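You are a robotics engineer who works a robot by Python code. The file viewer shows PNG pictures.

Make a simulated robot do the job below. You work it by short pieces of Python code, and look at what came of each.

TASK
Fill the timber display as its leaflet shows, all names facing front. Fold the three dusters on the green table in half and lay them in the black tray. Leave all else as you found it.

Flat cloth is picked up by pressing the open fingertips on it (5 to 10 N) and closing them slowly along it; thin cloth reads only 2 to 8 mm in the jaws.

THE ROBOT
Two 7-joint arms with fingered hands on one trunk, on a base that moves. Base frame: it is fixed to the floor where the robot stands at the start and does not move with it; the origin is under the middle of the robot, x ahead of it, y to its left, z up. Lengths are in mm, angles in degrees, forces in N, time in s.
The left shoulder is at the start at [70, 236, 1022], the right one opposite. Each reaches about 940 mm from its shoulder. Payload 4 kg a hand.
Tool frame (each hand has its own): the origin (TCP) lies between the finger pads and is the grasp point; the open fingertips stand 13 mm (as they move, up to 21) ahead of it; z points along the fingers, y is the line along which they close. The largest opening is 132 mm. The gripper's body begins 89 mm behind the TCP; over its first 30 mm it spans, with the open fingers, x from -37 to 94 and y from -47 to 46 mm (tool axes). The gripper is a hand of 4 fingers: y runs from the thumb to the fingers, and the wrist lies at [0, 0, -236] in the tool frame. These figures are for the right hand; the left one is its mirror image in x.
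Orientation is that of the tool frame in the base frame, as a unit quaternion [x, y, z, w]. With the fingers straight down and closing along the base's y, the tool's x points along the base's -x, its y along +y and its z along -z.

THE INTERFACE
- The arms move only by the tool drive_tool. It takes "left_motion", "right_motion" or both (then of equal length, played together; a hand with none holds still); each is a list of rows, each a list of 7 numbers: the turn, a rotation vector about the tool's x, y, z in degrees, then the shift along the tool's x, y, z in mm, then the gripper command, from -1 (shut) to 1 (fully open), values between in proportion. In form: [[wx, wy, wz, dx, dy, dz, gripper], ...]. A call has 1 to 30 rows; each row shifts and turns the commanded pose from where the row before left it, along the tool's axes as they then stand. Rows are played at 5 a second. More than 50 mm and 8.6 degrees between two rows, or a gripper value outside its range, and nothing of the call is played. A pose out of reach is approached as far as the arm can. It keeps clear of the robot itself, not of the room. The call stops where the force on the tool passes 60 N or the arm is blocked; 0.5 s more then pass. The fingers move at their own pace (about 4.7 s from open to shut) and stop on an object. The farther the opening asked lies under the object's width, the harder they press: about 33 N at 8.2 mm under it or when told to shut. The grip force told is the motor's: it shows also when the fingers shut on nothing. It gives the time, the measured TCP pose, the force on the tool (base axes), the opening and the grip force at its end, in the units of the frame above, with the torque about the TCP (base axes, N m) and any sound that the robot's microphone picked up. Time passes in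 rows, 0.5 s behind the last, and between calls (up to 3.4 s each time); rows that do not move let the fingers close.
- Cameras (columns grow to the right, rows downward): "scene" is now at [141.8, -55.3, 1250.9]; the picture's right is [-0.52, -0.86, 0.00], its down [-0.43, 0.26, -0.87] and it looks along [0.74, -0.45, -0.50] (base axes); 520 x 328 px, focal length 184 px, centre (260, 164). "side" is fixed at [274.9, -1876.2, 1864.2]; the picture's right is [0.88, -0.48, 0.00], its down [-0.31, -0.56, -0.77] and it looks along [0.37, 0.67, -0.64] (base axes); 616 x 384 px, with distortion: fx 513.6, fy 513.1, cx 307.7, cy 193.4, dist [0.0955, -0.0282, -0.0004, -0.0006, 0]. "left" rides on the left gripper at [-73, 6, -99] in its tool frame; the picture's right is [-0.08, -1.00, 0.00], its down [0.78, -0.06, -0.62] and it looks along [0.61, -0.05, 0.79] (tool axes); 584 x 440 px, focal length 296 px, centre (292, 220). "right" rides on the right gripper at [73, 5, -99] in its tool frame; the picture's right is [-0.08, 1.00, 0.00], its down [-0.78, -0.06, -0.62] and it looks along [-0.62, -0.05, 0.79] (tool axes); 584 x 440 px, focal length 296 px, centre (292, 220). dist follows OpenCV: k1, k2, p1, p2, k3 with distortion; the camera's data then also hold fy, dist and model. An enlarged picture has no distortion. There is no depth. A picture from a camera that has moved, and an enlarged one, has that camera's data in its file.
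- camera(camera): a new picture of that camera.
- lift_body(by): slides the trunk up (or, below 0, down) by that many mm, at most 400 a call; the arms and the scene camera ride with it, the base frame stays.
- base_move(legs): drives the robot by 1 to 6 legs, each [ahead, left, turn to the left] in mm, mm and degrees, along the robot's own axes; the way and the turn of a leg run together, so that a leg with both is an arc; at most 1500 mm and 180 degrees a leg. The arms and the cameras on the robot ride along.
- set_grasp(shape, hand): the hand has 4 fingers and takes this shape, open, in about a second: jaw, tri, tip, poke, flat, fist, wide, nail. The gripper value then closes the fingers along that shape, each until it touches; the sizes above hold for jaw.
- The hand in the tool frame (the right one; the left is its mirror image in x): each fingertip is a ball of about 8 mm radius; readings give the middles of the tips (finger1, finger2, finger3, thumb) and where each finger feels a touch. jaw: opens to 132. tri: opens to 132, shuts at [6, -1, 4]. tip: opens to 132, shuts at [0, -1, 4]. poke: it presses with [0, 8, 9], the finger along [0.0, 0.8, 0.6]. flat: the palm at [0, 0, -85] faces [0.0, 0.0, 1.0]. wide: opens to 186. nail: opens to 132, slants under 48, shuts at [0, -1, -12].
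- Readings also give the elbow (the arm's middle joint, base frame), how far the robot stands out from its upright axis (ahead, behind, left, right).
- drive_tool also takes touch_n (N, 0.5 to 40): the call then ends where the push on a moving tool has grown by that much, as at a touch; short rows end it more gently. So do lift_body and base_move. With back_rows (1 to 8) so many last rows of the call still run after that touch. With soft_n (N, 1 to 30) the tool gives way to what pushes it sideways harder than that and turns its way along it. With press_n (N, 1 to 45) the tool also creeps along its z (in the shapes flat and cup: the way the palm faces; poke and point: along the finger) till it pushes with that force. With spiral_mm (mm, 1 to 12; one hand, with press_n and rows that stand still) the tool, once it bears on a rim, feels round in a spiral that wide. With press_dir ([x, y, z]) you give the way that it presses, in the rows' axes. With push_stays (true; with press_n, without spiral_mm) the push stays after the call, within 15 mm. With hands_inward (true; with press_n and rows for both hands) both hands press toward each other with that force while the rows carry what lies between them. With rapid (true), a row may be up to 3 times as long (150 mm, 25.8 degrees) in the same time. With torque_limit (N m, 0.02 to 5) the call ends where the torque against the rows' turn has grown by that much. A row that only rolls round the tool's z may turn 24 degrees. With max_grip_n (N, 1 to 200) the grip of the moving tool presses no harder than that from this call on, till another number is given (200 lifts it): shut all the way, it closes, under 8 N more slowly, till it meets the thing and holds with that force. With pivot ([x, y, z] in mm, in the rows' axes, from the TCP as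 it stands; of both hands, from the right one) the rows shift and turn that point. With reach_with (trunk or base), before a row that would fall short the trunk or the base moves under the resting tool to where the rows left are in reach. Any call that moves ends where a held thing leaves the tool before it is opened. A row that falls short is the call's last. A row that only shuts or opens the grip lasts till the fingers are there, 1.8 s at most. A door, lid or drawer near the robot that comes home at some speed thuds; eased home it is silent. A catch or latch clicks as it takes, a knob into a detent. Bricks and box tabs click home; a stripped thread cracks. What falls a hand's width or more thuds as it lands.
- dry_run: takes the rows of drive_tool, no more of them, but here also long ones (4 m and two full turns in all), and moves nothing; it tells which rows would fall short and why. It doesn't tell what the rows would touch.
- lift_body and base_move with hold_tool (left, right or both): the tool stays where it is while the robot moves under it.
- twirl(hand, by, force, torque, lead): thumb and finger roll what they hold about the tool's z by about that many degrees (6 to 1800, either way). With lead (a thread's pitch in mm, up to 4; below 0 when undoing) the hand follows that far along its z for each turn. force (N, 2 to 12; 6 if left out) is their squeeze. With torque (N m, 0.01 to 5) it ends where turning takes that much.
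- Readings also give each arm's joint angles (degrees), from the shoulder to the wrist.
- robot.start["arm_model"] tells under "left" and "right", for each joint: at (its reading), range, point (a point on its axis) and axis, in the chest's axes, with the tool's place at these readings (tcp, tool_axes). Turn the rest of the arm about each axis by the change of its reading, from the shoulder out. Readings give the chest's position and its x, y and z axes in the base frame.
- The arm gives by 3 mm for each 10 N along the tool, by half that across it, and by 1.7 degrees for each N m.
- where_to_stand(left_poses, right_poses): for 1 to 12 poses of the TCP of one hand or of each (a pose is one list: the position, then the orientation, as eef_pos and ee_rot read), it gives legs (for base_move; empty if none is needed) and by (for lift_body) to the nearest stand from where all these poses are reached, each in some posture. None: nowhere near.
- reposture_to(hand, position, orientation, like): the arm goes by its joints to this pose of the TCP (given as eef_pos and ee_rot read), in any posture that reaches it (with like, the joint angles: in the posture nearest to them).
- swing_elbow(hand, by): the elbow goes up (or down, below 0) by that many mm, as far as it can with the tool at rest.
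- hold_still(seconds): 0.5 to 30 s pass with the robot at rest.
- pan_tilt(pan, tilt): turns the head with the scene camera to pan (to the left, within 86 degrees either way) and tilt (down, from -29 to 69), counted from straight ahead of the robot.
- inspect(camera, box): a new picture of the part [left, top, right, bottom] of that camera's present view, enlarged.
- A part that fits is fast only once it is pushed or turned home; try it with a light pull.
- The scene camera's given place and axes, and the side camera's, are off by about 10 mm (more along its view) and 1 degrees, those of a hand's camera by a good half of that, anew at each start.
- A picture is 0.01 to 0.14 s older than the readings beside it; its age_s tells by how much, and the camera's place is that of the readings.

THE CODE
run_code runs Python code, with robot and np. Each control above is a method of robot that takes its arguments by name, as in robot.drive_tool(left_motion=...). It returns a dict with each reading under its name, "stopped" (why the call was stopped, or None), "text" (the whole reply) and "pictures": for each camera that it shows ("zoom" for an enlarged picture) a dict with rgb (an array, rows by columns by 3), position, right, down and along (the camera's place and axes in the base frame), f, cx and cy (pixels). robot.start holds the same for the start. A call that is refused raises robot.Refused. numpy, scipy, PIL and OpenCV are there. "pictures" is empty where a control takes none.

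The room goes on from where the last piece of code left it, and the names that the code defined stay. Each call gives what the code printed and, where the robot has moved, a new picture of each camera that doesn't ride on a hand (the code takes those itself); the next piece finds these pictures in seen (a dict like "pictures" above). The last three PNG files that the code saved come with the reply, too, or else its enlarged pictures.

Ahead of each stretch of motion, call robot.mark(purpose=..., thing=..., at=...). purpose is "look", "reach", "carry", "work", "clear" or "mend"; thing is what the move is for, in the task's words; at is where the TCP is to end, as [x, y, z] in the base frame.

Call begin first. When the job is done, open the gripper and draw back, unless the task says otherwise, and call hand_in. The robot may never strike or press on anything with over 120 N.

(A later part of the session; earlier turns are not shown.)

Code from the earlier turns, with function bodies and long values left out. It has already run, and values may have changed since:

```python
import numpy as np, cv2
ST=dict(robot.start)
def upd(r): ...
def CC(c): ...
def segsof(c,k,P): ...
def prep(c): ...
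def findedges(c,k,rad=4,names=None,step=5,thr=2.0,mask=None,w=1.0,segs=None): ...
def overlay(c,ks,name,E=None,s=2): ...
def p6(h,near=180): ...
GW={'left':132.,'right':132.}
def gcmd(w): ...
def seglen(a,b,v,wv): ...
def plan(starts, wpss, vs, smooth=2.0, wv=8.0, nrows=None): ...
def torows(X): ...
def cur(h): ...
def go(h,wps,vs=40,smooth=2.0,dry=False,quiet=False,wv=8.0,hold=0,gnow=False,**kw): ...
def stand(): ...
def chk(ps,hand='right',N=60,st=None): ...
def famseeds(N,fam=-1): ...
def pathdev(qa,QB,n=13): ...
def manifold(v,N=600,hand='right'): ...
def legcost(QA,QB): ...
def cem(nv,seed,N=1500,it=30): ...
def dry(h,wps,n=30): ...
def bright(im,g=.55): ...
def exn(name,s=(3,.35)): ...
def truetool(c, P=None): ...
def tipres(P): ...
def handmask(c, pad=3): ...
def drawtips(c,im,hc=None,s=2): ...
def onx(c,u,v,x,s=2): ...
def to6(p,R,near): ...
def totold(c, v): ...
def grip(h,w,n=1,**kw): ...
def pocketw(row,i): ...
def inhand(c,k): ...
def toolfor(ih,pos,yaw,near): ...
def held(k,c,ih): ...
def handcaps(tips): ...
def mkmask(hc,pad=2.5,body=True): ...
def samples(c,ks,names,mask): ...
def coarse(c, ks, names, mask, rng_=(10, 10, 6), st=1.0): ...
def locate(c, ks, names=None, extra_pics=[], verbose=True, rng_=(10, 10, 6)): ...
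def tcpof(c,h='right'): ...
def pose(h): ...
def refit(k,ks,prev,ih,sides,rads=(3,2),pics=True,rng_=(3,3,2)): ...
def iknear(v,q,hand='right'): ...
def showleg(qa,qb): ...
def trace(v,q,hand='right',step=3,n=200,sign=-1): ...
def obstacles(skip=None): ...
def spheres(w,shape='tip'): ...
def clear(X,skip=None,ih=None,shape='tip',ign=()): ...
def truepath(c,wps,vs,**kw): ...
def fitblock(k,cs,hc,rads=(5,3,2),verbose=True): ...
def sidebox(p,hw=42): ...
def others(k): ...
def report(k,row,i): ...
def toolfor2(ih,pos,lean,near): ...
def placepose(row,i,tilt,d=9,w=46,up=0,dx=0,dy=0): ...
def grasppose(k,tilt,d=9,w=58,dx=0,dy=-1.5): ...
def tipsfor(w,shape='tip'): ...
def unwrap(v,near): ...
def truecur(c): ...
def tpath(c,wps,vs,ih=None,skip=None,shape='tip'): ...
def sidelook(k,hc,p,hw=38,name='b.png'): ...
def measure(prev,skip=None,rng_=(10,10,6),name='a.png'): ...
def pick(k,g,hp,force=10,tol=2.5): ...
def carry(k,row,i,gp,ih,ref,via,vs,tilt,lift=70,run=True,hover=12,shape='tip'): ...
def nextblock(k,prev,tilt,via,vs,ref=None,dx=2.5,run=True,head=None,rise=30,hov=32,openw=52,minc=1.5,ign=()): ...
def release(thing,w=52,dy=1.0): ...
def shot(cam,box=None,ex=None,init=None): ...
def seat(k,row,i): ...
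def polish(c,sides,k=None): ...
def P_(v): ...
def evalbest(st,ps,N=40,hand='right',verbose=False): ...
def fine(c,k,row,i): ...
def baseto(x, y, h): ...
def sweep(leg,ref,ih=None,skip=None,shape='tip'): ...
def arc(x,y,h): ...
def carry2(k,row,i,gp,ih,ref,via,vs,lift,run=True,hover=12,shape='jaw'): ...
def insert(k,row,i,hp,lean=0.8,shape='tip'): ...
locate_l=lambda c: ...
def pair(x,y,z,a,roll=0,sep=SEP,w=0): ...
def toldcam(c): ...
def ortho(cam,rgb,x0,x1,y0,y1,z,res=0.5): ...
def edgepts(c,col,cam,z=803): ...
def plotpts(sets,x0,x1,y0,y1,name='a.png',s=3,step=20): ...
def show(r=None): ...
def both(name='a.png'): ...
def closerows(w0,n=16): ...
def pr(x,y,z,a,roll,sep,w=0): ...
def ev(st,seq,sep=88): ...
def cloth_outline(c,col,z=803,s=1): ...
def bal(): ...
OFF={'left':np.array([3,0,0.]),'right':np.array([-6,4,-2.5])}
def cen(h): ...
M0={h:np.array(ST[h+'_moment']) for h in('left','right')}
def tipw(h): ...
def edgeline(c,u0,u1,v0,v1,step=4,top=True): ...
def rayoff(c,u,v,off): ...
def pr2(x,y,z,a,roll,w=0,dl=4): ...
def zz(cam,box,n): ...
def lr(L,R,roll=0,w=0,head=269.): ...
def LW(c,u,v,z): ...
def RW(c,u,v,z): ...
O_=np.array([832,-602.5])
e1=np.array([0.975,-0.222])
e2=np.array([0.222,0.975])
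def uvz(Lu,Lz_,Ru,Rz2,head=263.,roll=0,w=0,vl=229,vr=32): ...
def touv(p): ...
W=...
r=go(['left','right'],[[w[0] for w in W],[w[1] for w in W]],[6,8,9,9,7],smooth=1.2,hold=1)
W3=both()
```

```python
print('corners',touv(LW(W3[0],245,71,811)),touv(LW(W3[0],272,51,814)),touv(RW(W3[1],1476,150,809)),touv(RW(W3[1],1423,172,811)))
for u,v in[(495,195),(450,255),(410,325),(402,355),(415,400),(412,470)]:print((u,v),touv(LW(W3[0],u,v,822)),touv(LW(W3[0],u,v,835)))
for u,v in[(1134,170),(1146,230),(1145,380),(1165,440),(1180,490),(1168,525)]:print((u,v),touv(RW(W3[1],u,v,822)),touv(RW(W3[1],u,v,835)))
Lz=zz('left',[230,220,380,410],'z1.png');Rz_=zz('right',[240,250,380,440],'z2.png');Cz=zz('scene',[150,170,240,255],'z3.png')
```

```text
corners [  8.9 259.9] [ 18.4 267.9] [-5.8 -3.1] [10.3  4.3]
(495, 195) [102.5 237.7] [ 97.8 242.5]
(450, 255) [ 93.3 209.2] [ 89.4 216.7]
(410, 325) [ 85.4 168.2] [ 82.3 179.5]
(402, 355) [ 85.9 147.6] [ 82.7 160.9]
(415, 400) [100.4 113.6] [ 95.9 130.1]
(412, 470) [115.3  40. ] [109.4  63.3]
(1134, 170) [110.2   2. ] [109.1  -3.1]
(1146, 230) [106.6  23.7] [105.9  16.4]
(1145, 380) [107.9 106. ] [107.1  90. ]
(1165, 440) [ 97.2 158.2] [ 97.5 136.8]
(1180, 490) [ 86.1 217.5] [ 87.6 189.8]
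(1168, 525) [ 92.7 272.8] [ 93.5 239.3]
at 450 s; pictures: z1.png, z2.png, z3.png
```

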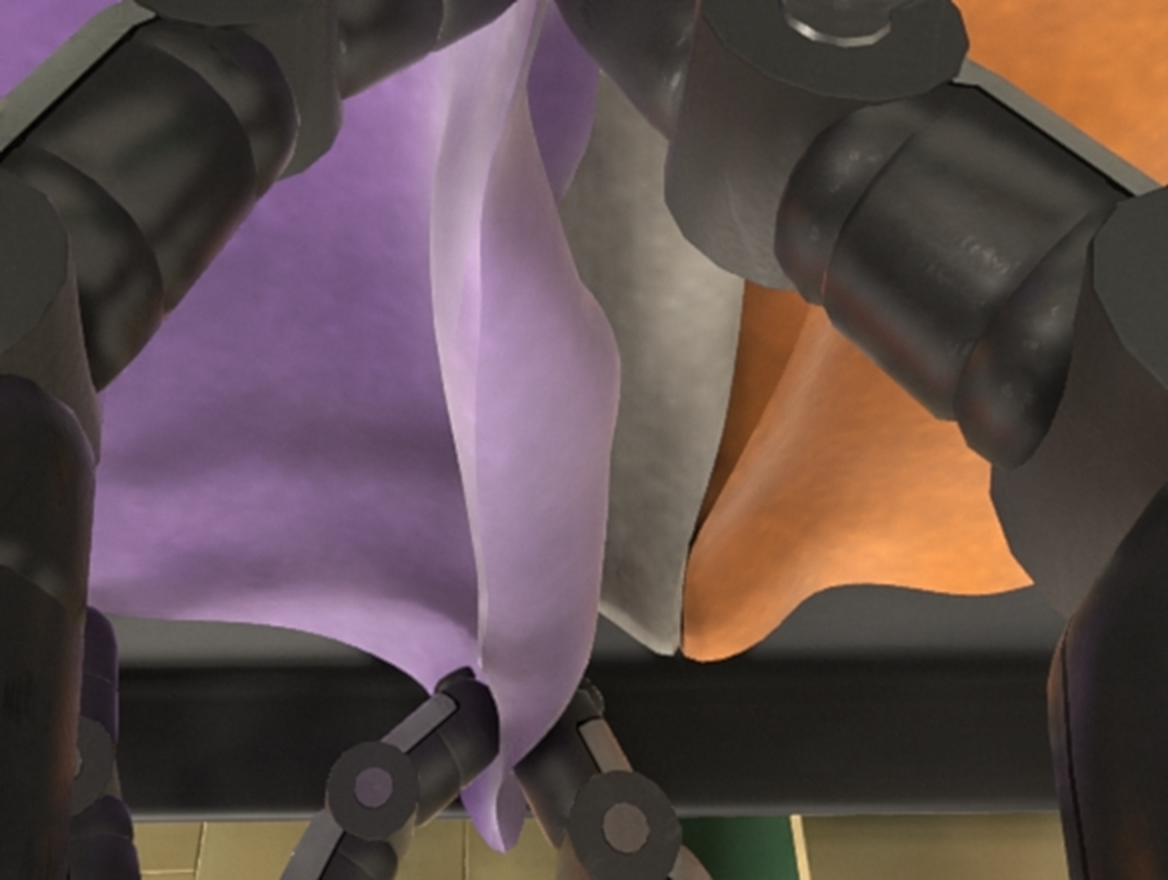

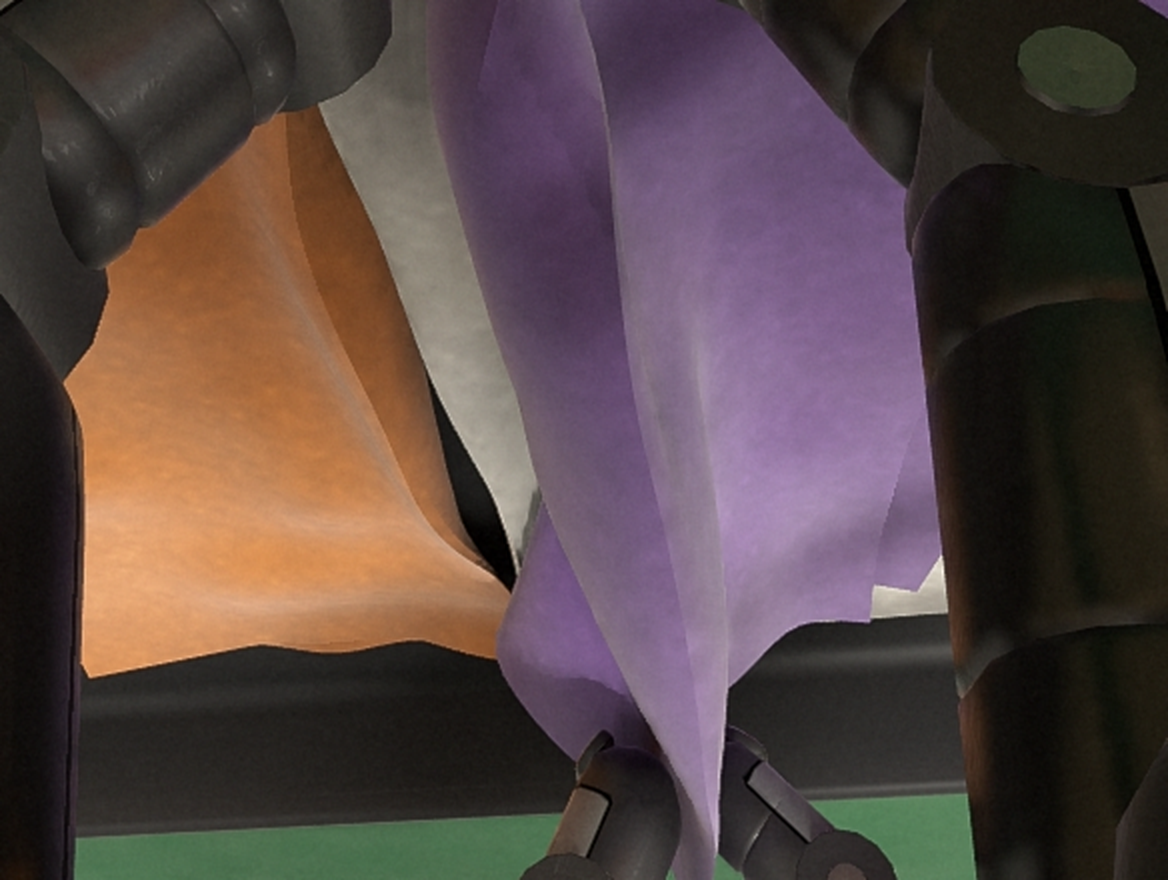

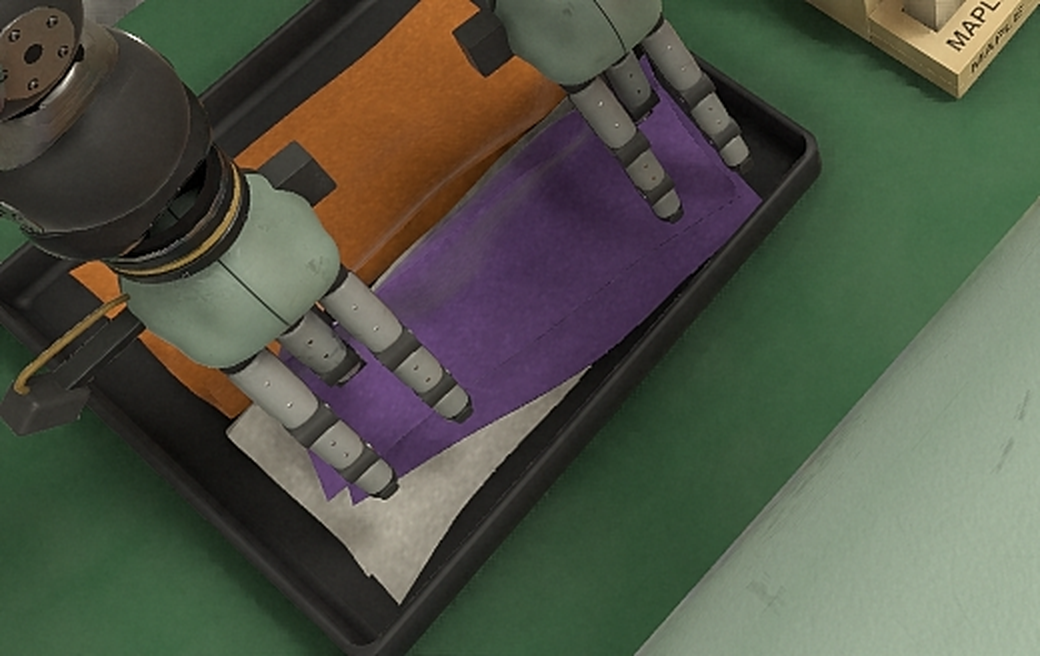

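```python
W=[uvz(81,855,103,843,263,vl=226,vr=30)]
for w in W:print(np.linalg.norm((w[0][:3]-OFF['left'])-(w[1][:3]-OFF['right'])))
r=go(['left','right'],[[w[0] for w in W],[w[1] for w in W]],[6],smooth=1.0,hold=1)
show(r);W3=both();Lz=zz('left',[200,90,420,255],'z1.png');Rz_=zz('right',[240,250,380,440],'z2.png')
```

```text
197.58658886675488
left t 451.3 rows 6 stop: None | at [ 964.3 -400.4  855.7  262.6    0.1    0.3] err [ 0.2 -0.2  0.7 -0.4  0.1  0.3] F [-0.1, 0.2, 0.2] w 0.0 gf 7.5 q [  80.   -4. -120.   62.  -59.    4.  -23.]
right t 451.3 rows 6 stop: None | at [ 932.3 -591.8  841.5  262.9   -0.2   -0.2] err [-0.8  0.3  1.  -0.1 -0.2 -0.2] F [-0.5, -0.1, -0.2] w 0.0 gf 7.2 q [  83.   29. -125.   83.  -52.   -2.  -34.]
left t 451.3 [ 964.3 -400.4  855.7  262.6    0.1    0.3    0. ] F [-0.1, 0.2, 0.2] M [-0.02, -0.02, 0.0] w 0.0 gf 7.5 tips [[-22.8, 80.5, 3.0], [0.0, 9.0, 7.5], [22.4, 78.1, 3.9], [0.5, -7.7, 5.4]] q [  80.   -4. -120.   62.  -59.    4.  -23.]
right t 451.3 [ 932.3 -591.8  841.5  262.9   -0.2   -0.2    0. ] F [-0.5, -0.1, -0.2] M [0.01, -0.1, 0.01] w 0.0 gf 7.2 tips [[22.8, 84.8, 0.5], [-0.3, 8.0, 5.1], [-24.0, 77.9, 4.0], [0.8, -8.9, 4.4]] q [  83.   29. -125.   83.  -52.   -2.  -34.]
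stopped None []
at 451 s; pictures: scene, side, a.png, z1.png, z2.png
```

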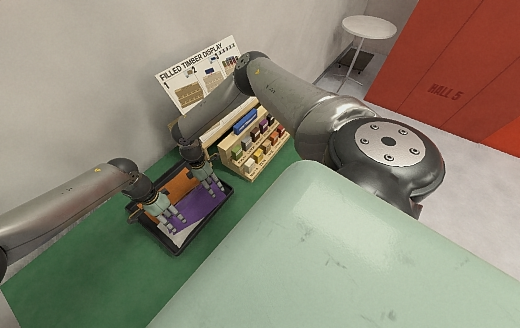

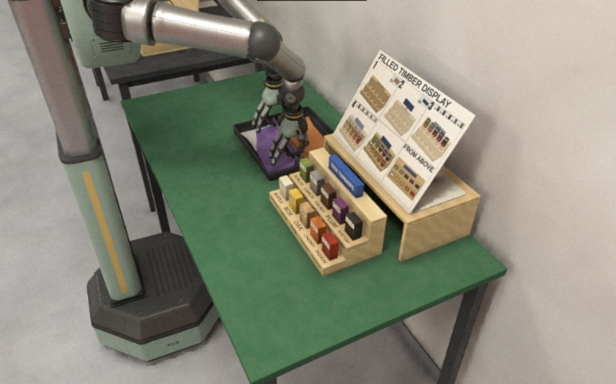

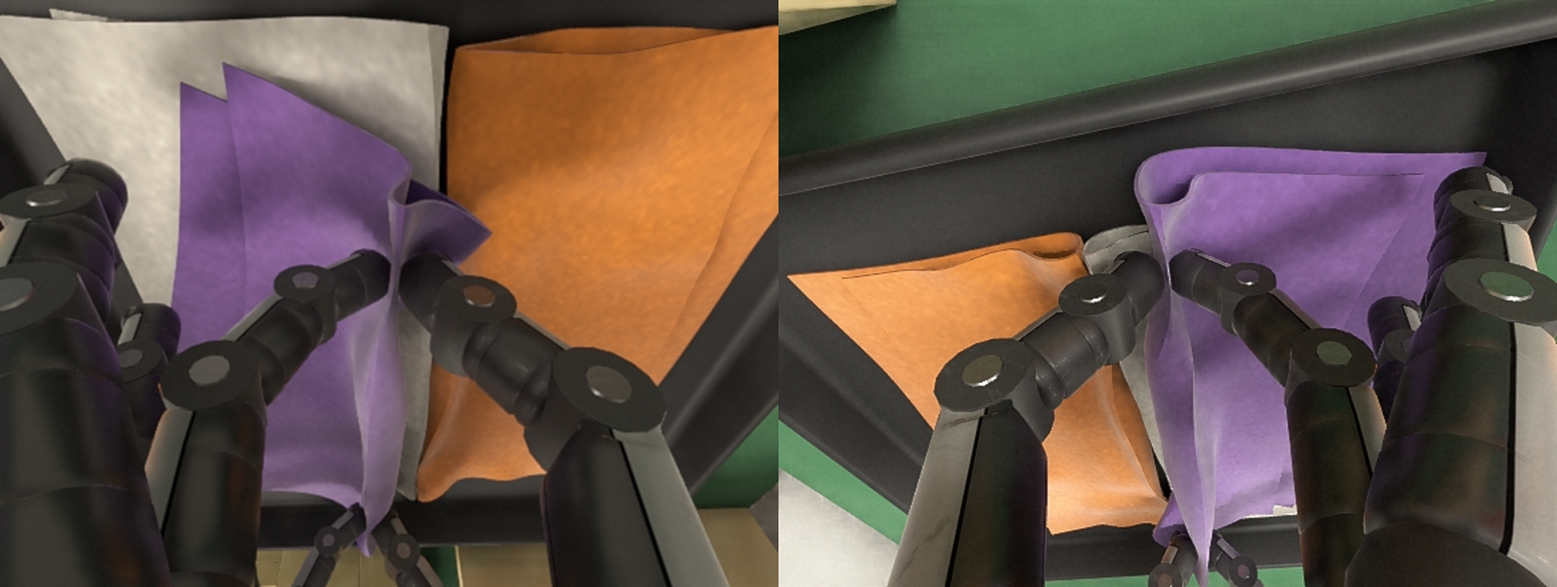

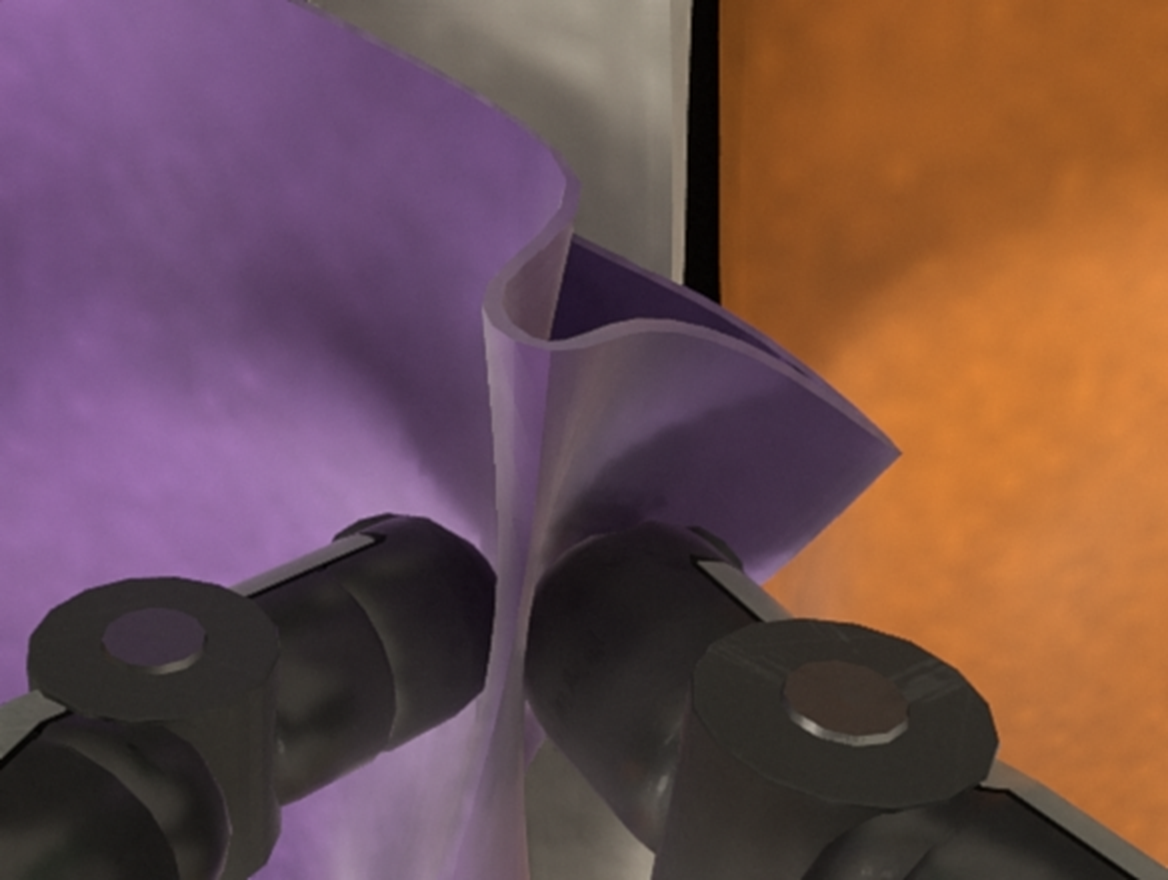

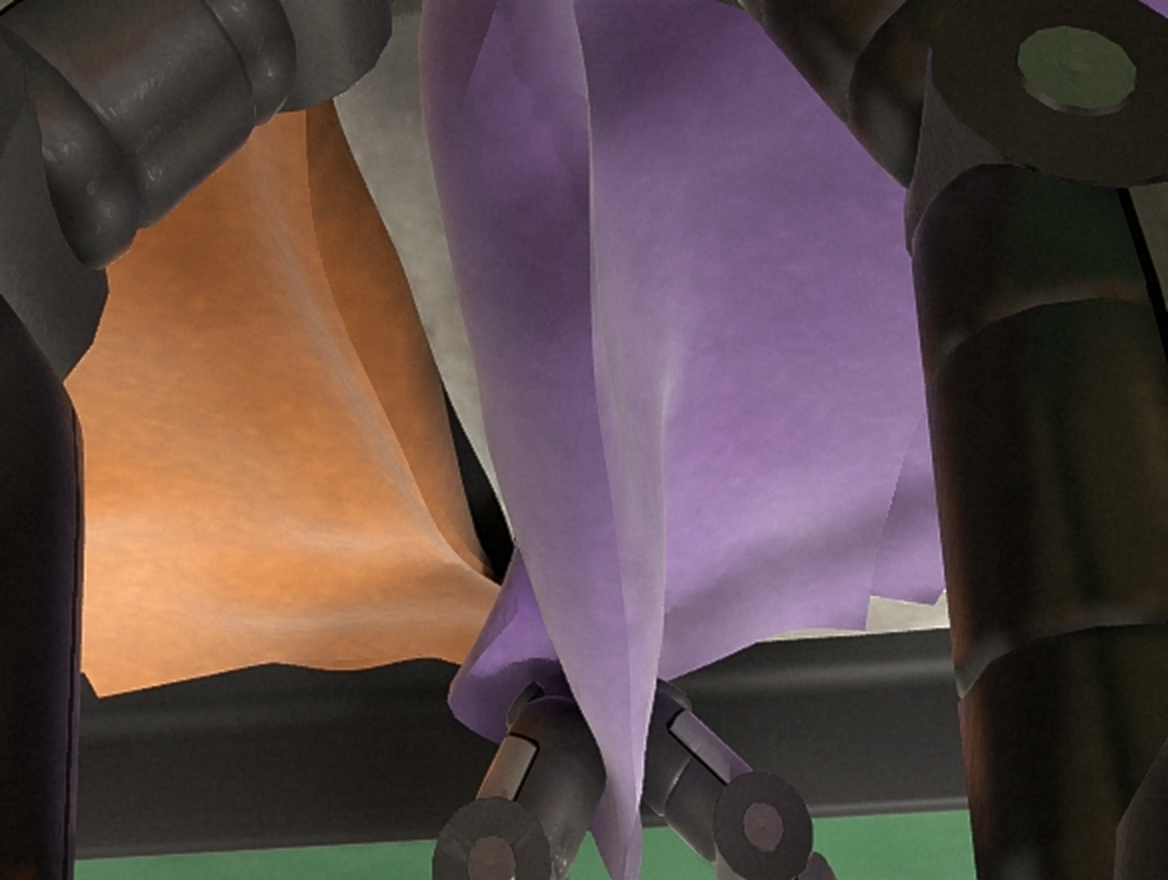

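```python
def uv1(h,u,v,z,head=262.,roll=0,w=0): return np.r_[np.r_[O_+u*e1+v*e2,z]+OFF[h],head,0,roll,w]
M0['left']=np.array(ST['left_moment']);F0=np.array(ST['left_ft_force'])
wL=[uv1('left',90,227,844,260),uv1('left',94,227,836,258),uv1('left',94,227,835,258)]
wR=[uv1('right',108,30,837,261,-4,0),uv1('right',113,30,836,260,-4,14),uv1('right',116,30,838,259,-3,26)]
r=go(['left','right'],[wL,wR],[5,4,4],smooth=1.0,hold=2)
show(r);bal();W3=both();Lz=zz('left',[200,90,420,255],'z1.png');Sz=zz('side',[235,110,315,178],'z3.png')
```

```text
left t 453.7 rows 10 stop: None | at [ 977.5 -402.   835.2  258.3   -0.    -0. ] err [ 0.4  0.1  0.2  0.3 -0.  -0. ] F [0.0, 0.0, 0.5] w 0.0 gf 6.7 q [  78.   -7. -123.   53.  -57.    7.  -30.]
right t 453.7 rows 10 stop: None | at [ 945.9 -595.6  835.2  259.3    0.    -3. ] err [ 0.1 -0.6 -0.3  0.3  0.  -0. ] F [-0.5, -0.1, -0.3] w 26.7 gf 0.2 q [  82.   26. -124.   75.  -53.    4.  -34.]
left t 453.7 [ 977.5 -402.   835.2  258.3   -0.    -0.     0. ] F [0.0, 0.0, 0.5] M [-0.02, 0.01, 0.0] w 0.0 gf 6.7 tips [[-22.8, 80.5, 3.0], [0.0, 9.0, 7.5], [22.4, 78.1, 3.9], [0.5, -7.7, 5.4]] q [  78.   -7. -123.   53.  -57.    7.  -30.]
right t 453.7 [ 945.9 -595.6  835.2  259.3    0.    -3.    26. ] F [-0.5, -0.1, -0.3] M [0.04, -0.08, 0.0] w 26.7 gf 0.2 tips [[23.0, 103.0, -11.6], [0.5, 21.7, 4.9], [-22.9, 96.8, -7.3], [0.6, -22.3, 4.4]] q [  82.   26. -124.   75.  -53.    4.  -34.]
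stopped None []
left z 835.3 Fz 0.5 centre toward thumb (mm) -60.0
right z 835.2 Fz -0.3 centre toward thumb (mm) -168.0
at 454 s; pictures: scene, side, a.png, z1.png, z3.png
```

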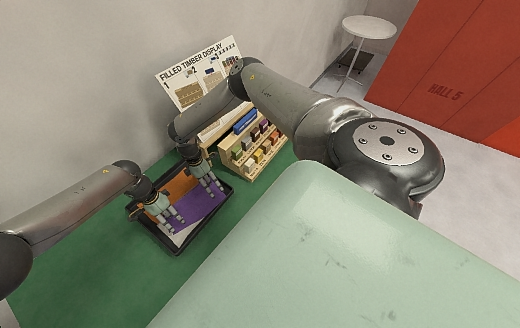

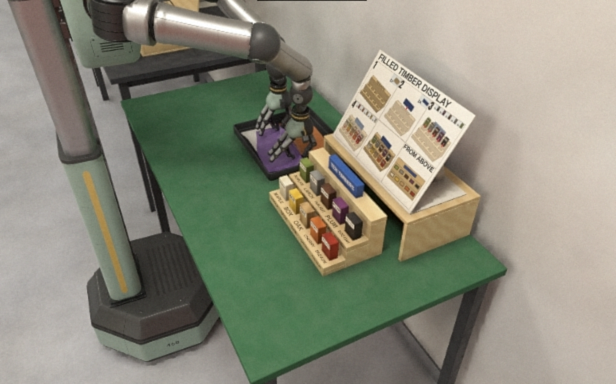

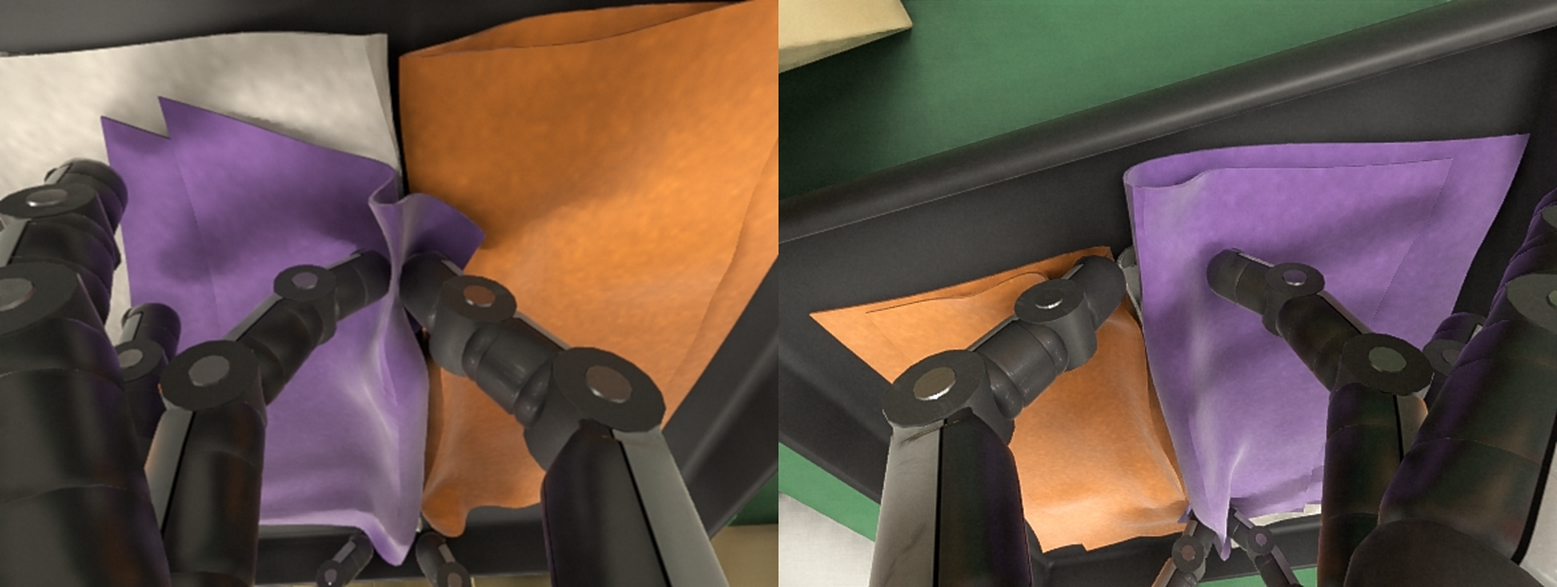

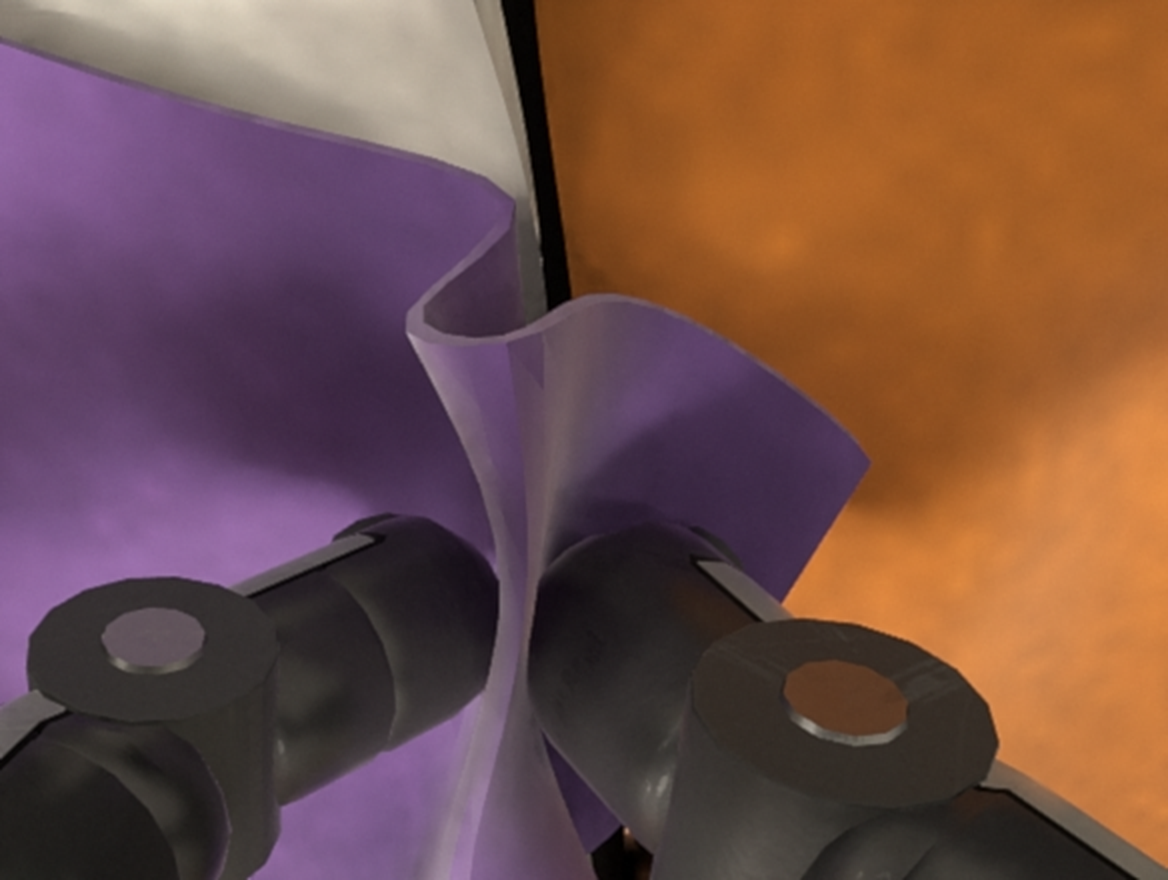

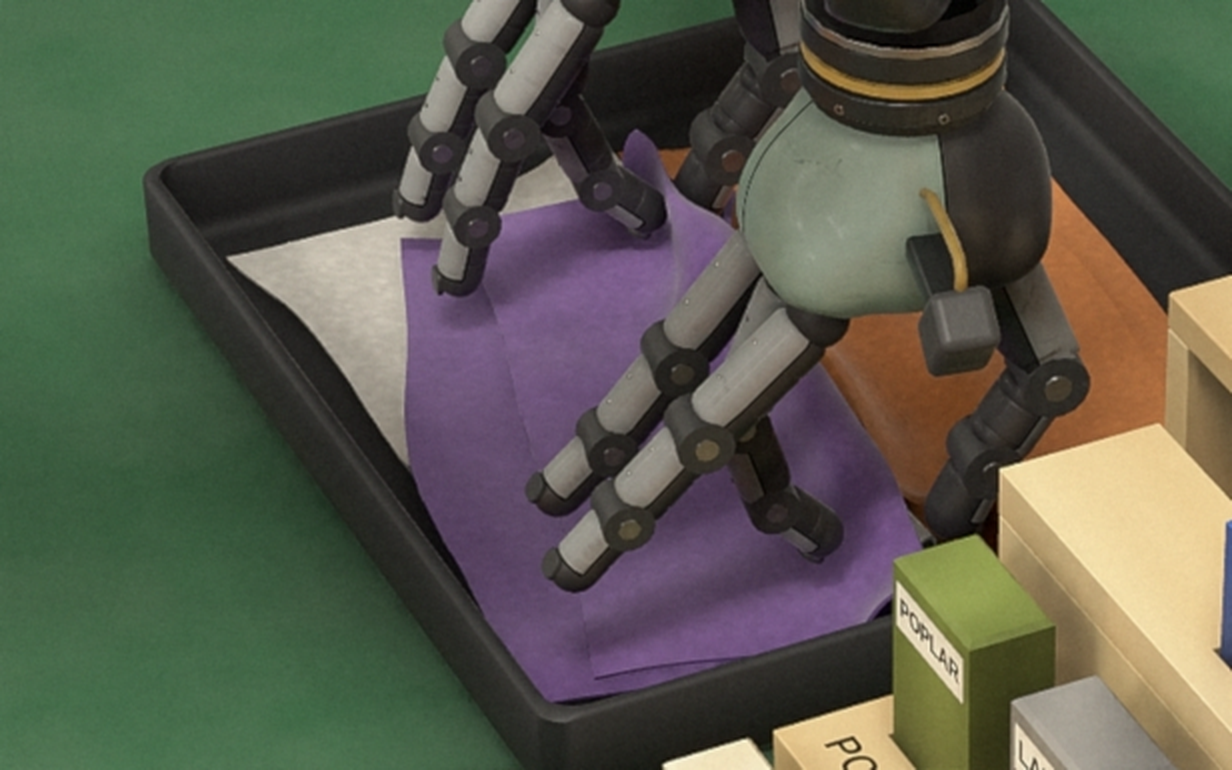

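```python
print('corners',touv(LW(W3[0],101,117,811)),touv(LW(W3[0],159,96,815)),touv(RW(W3[1],1529,134,809)),touv(RW(W3[1],1453,158,811)))
robot.mark(purpose='work',thing='purple duster',at=[977,-402,829])
r=upd(robot.drive_tool(left_motion=[[0,0,0,0,0,2.5,-1]]+[[0,0,0,0,0,0,-1]]*3,press_n=3))
show(r);bal();print(tipw('left'))
```

```text
corners [  9.2 259.6] [ 28.8 267.6] [-6.4 -2.2] [17.8  3.7]
left t 454.9 [ 976.7 -402.1  828.5  258.2   -0.    -0.     0. ] F [0.3, 0.2, 0.4] M [-0.04, 0.05, 0.0] w 0.0 gf 7.2 tips [[-22.8, 80.5, 3.0], [0.0, 9.0, 7.5], [22.4, 78.1, 3.9], [0.5, -7.7, 5.4]] q [  77.   -7. -123.   52.  -57.    7.  -30.]
right t 454.9 [ 945.9 -595.6  835.2  259.3    0.    -3.    26. ] F [-0.6, 0.0, -0.4] M [0.01, -0.1, 0.0] w 27.0 gf 0.1 tips [[23.0, 103.0, -11.6], [0.5, 21.7, 4.9], [-22.9, 96.8, -7.3], [0.4, -22.6, 2.6]] q [  82.   26. -124.   75.  -53.    4.  -34.]
stopped None []
left z 828.4 Fz 0.4 centre toward thumb (mm) -147.2
right z 835.2 Fz -0.4 centre toward thumb (mm) -125.6
[[ 968.3 -399.4  820.9]
 [ 984.5 -403.3  823. ]]
at 455 s; pictures: scene, side
```

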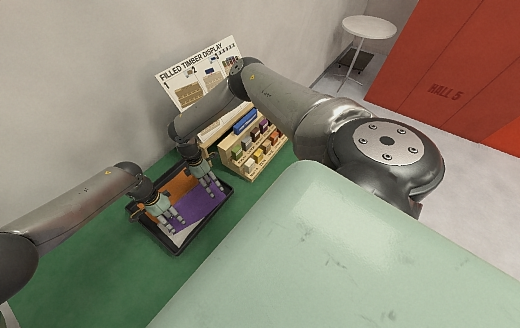

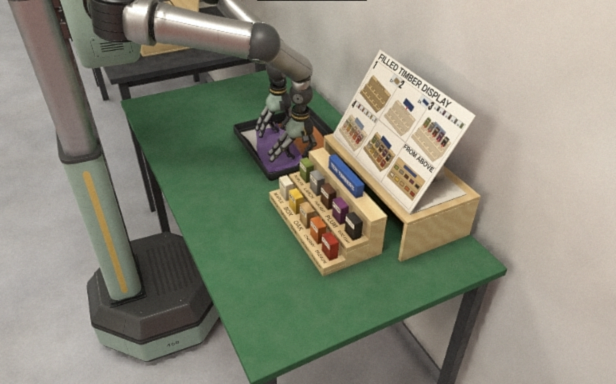

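```python
r=upd(robot.drive_tool(left_motion=[[0,0,0,0,0,1.5,-1]]+[[0,0,0,0,0,0,-1]]*3,press_n=3))
show(r);bal();print(tipw('left'));W3=both()
```

```text
left t 456.0 [ 977.3 -402.5  825.3  258.2   -0.     0.     0. ] F [-0.1, 0.5, 2.2] M [-0.01, 0.01, 0.0] w 0.0 gf 6.9 tips [[-22.8, 80.5, 3.0], [0.0, 9.0, 7.5], [22.4, 78.1, 3.9], [0.5, -7.7, 5.4]] q [  76.   -8. -124.   51.  -56.    8.  -31.]
right t 456.0 [ 945.8 -595.6  835.3  259.3    0.    -3.    26. ] F [-0.6, -0.1, -0.4] M [0.02, -0.1, 0.0] w 27.0 gf 0.1 tips [[23.0, 103.0, -11.6], [0.5, 21.7, 4.9], [-22.9, 96.8, -7.3], [0.4, -22.6, 2.6]] q [  82.   26. -124.   75.  -53.    4.  -34.]
stopped None []
left z 825.3 Fz 2.2 centre toward thumb (mm) -13.1
right z 835.3 Fz -0.4 centre toward thumb (mm) -125.6
[[ 969.1 -400.   817.8]
 [ 985.3 -403.9  819.9]]
at 456 s; pictures: scene, side, a.png
```

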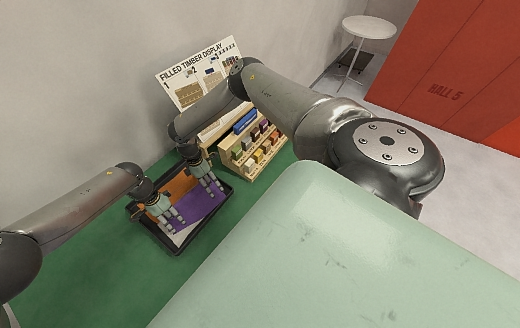

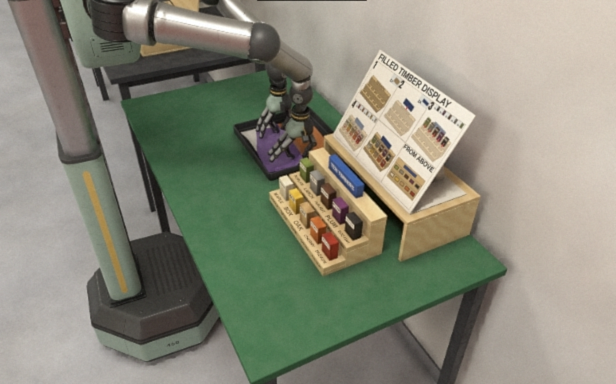

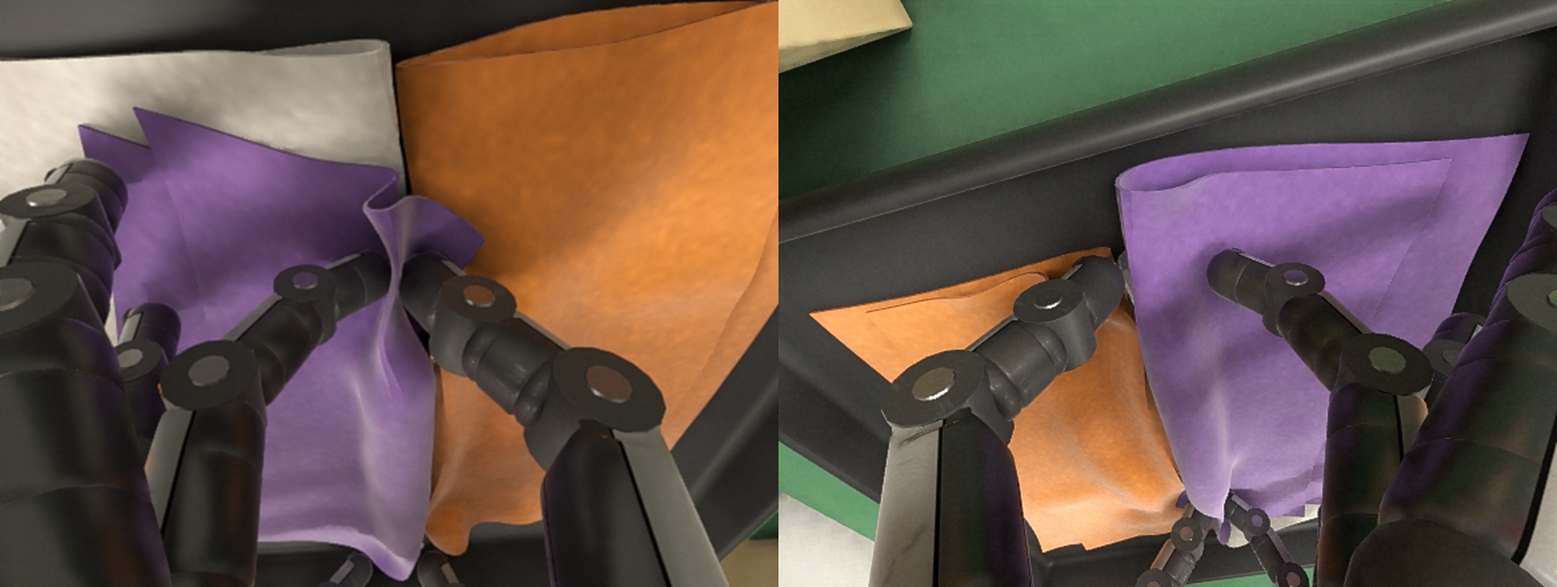

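```python
rows=[[0,0,0,0,0,0.3,gcmd(w)] for w in (12,13,18,23,28,33,38)]+[[0,0,0,0,0,0,gcmd(38)]]
r=upd(robot.drive_tool(left_motion=rows,press_n=3));GW['left']=38
show(r);bal();print(tipw('left'));W3=both();Sz=zz('side',[235,110,315,178],'z3.png')
```

```text
left t 459.1 [ 977.4 -401.6  822.2  258.3   -0.    -0.1   38. ] F [0.5, 0.1, 4.0] M [0.01, 0.11, -0.01] w 41.8 gf 0.0 tips [[-22.8, 101.8, -12.5], [-0.2, 31.1, 4.8], [22.8, 101.2, -11.0], [0.0, -28.1, 4.1]] q [  76.   -8. -124.   50.  -56.    8.  -31.]
right t 459.1 [ 945.8 -595.6  835.3  259.3    0.    -3.    26. ] F [-0.6, -0.1, -0.3] M [0.03, -0.12, 0.0] w 27.0 gf 0.1 tips [[23.0, 103.0, -11.6], [0.5, 21.7, 4.9], [-22.9, 96.8, -7.3], [0.4, -22.6, 2.6]] q [  82.   26. -124.   75.  -53.    4.  -34.]
stopped None []
left z 822.3 Fz 4.0 centre toward thumb (mm) -34.0
right z 835.3 Fz -0.3 centre toward thumb (mm) -85.6
[[ 947.5 -394.5  817.6]
 [1005.4 -406.7  818.1]]
at 459 s; pictures: scene, side, a.png, z3.png
```

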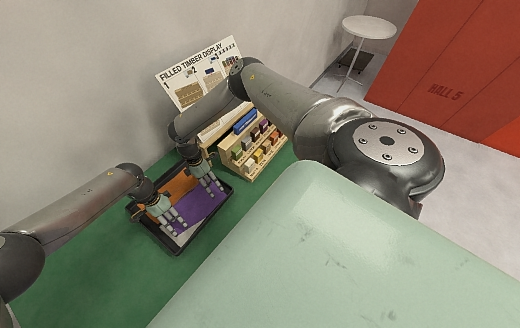

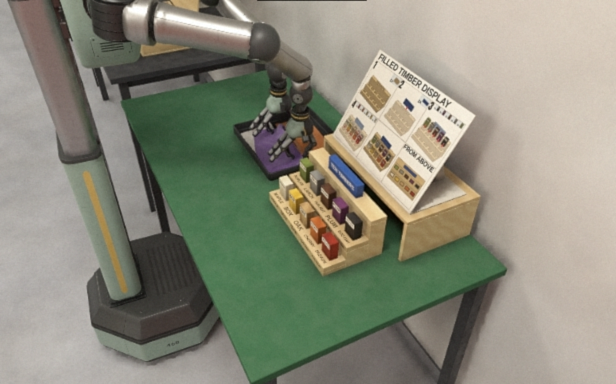

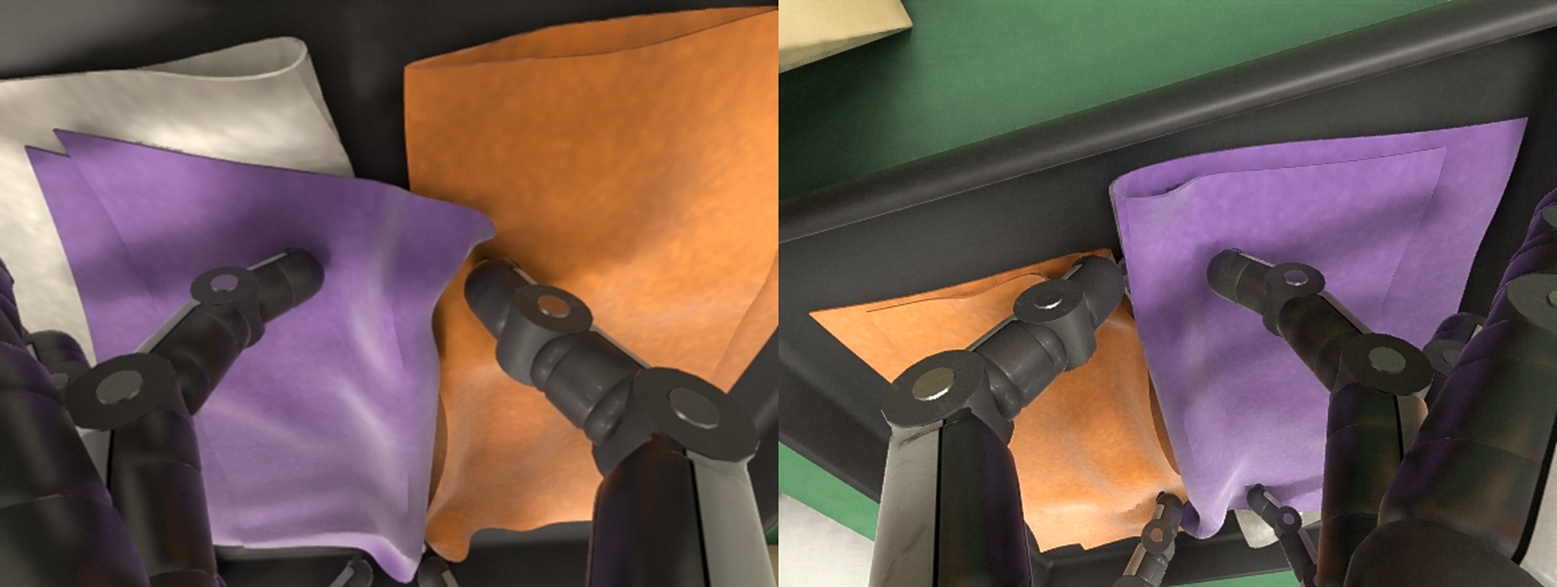

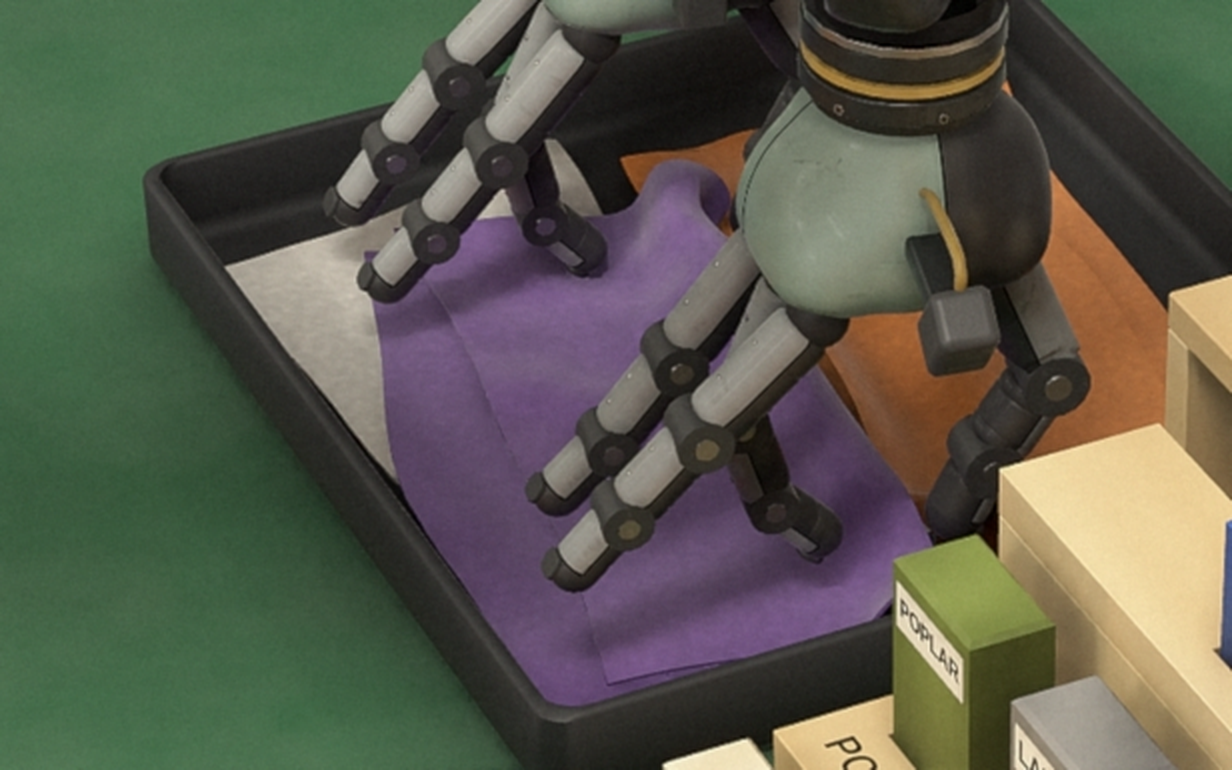

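```python
cl=cur('left');c=cur('right')
robot.mark(purpose='clear',thing='purple duster',at=[905,-570,950])
wL=[cl+[0,0,12,0,0,0,0],cl+[-2,0,45,0,0,0,2],np.array([930,-385,950,266,0,0,40.])]
wR=[c+[0,0,10,0,0,0,0],c+[-4,2,40,0,0,2,6],np.array([905,-570,950,266,0,0,40.])]
r=go(['left','right'],[wL,wR],[7,16,24],smooth=1.5,hold=1)
show(r);W3=both();Sz=zz('side',[228,100,333,180],'z3.png');Cz=zz('scene',[125,160,245,260],'z2.png')
```

```text
left t 461.8 rows 11 stop: None | at [ 929.6 -384.5  948.6  265.8   -0.1    0.1] err [-0.4  0.5 -1.4 -0.2 -0.1  0.1] F [0.1, 0.3, 0.0] w 38.9 gf 0.0 q [  88.    6. -111.   84.  -68.    0.  -10.]
right t 461.8 rows 11 stop: None | at [ 905.1 -569.5  949.6  265.7   -0.1   -0.1] err [ 0.1  0.5 -0.4 -0.3 -0.1 -0.1] F [-0.7, 0.3, -0.2] w 38.9 gf 0.0 q [  95.   35. -121.  102.  -62.   -2.  -26.]
left t 461.8 [ 929.6 -384.5  948.6  265.8   -0.1    0.1   40. ] F [0.1, 0.3, 0.0] M [-0.06, 0.02, 0.0] w 38.9 gf 0.0 tips [[-22.8, 101.8, -12.5], [-0.1, 27.3, 6.9], [22.8, 101.2, -11.0], [-0.2, -28.5, 4.0]] q [  88.    6. -111.   84.  -68.    0.  -10.]
right t 461.8 [ 905.1 -569.5  949.6  265.7   -0.1   -0.1   40. ] F [-0.7, 0.3, -0.2] M [-0.04, -0.14, -0.01] w 38.9 gf 0.0 tips [[23.0, 103.0, -11.6], [-1.1, 27.3, 4.0], [-22.9, 96.8, -7.3], [0.4, -29.5, 4.2]] q [  95.   35. -121.  102.  -62.   -2.  -26.]
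stopped None []
at 462 s; pictures: scene, side, a.png, z3.png, z2.png
```

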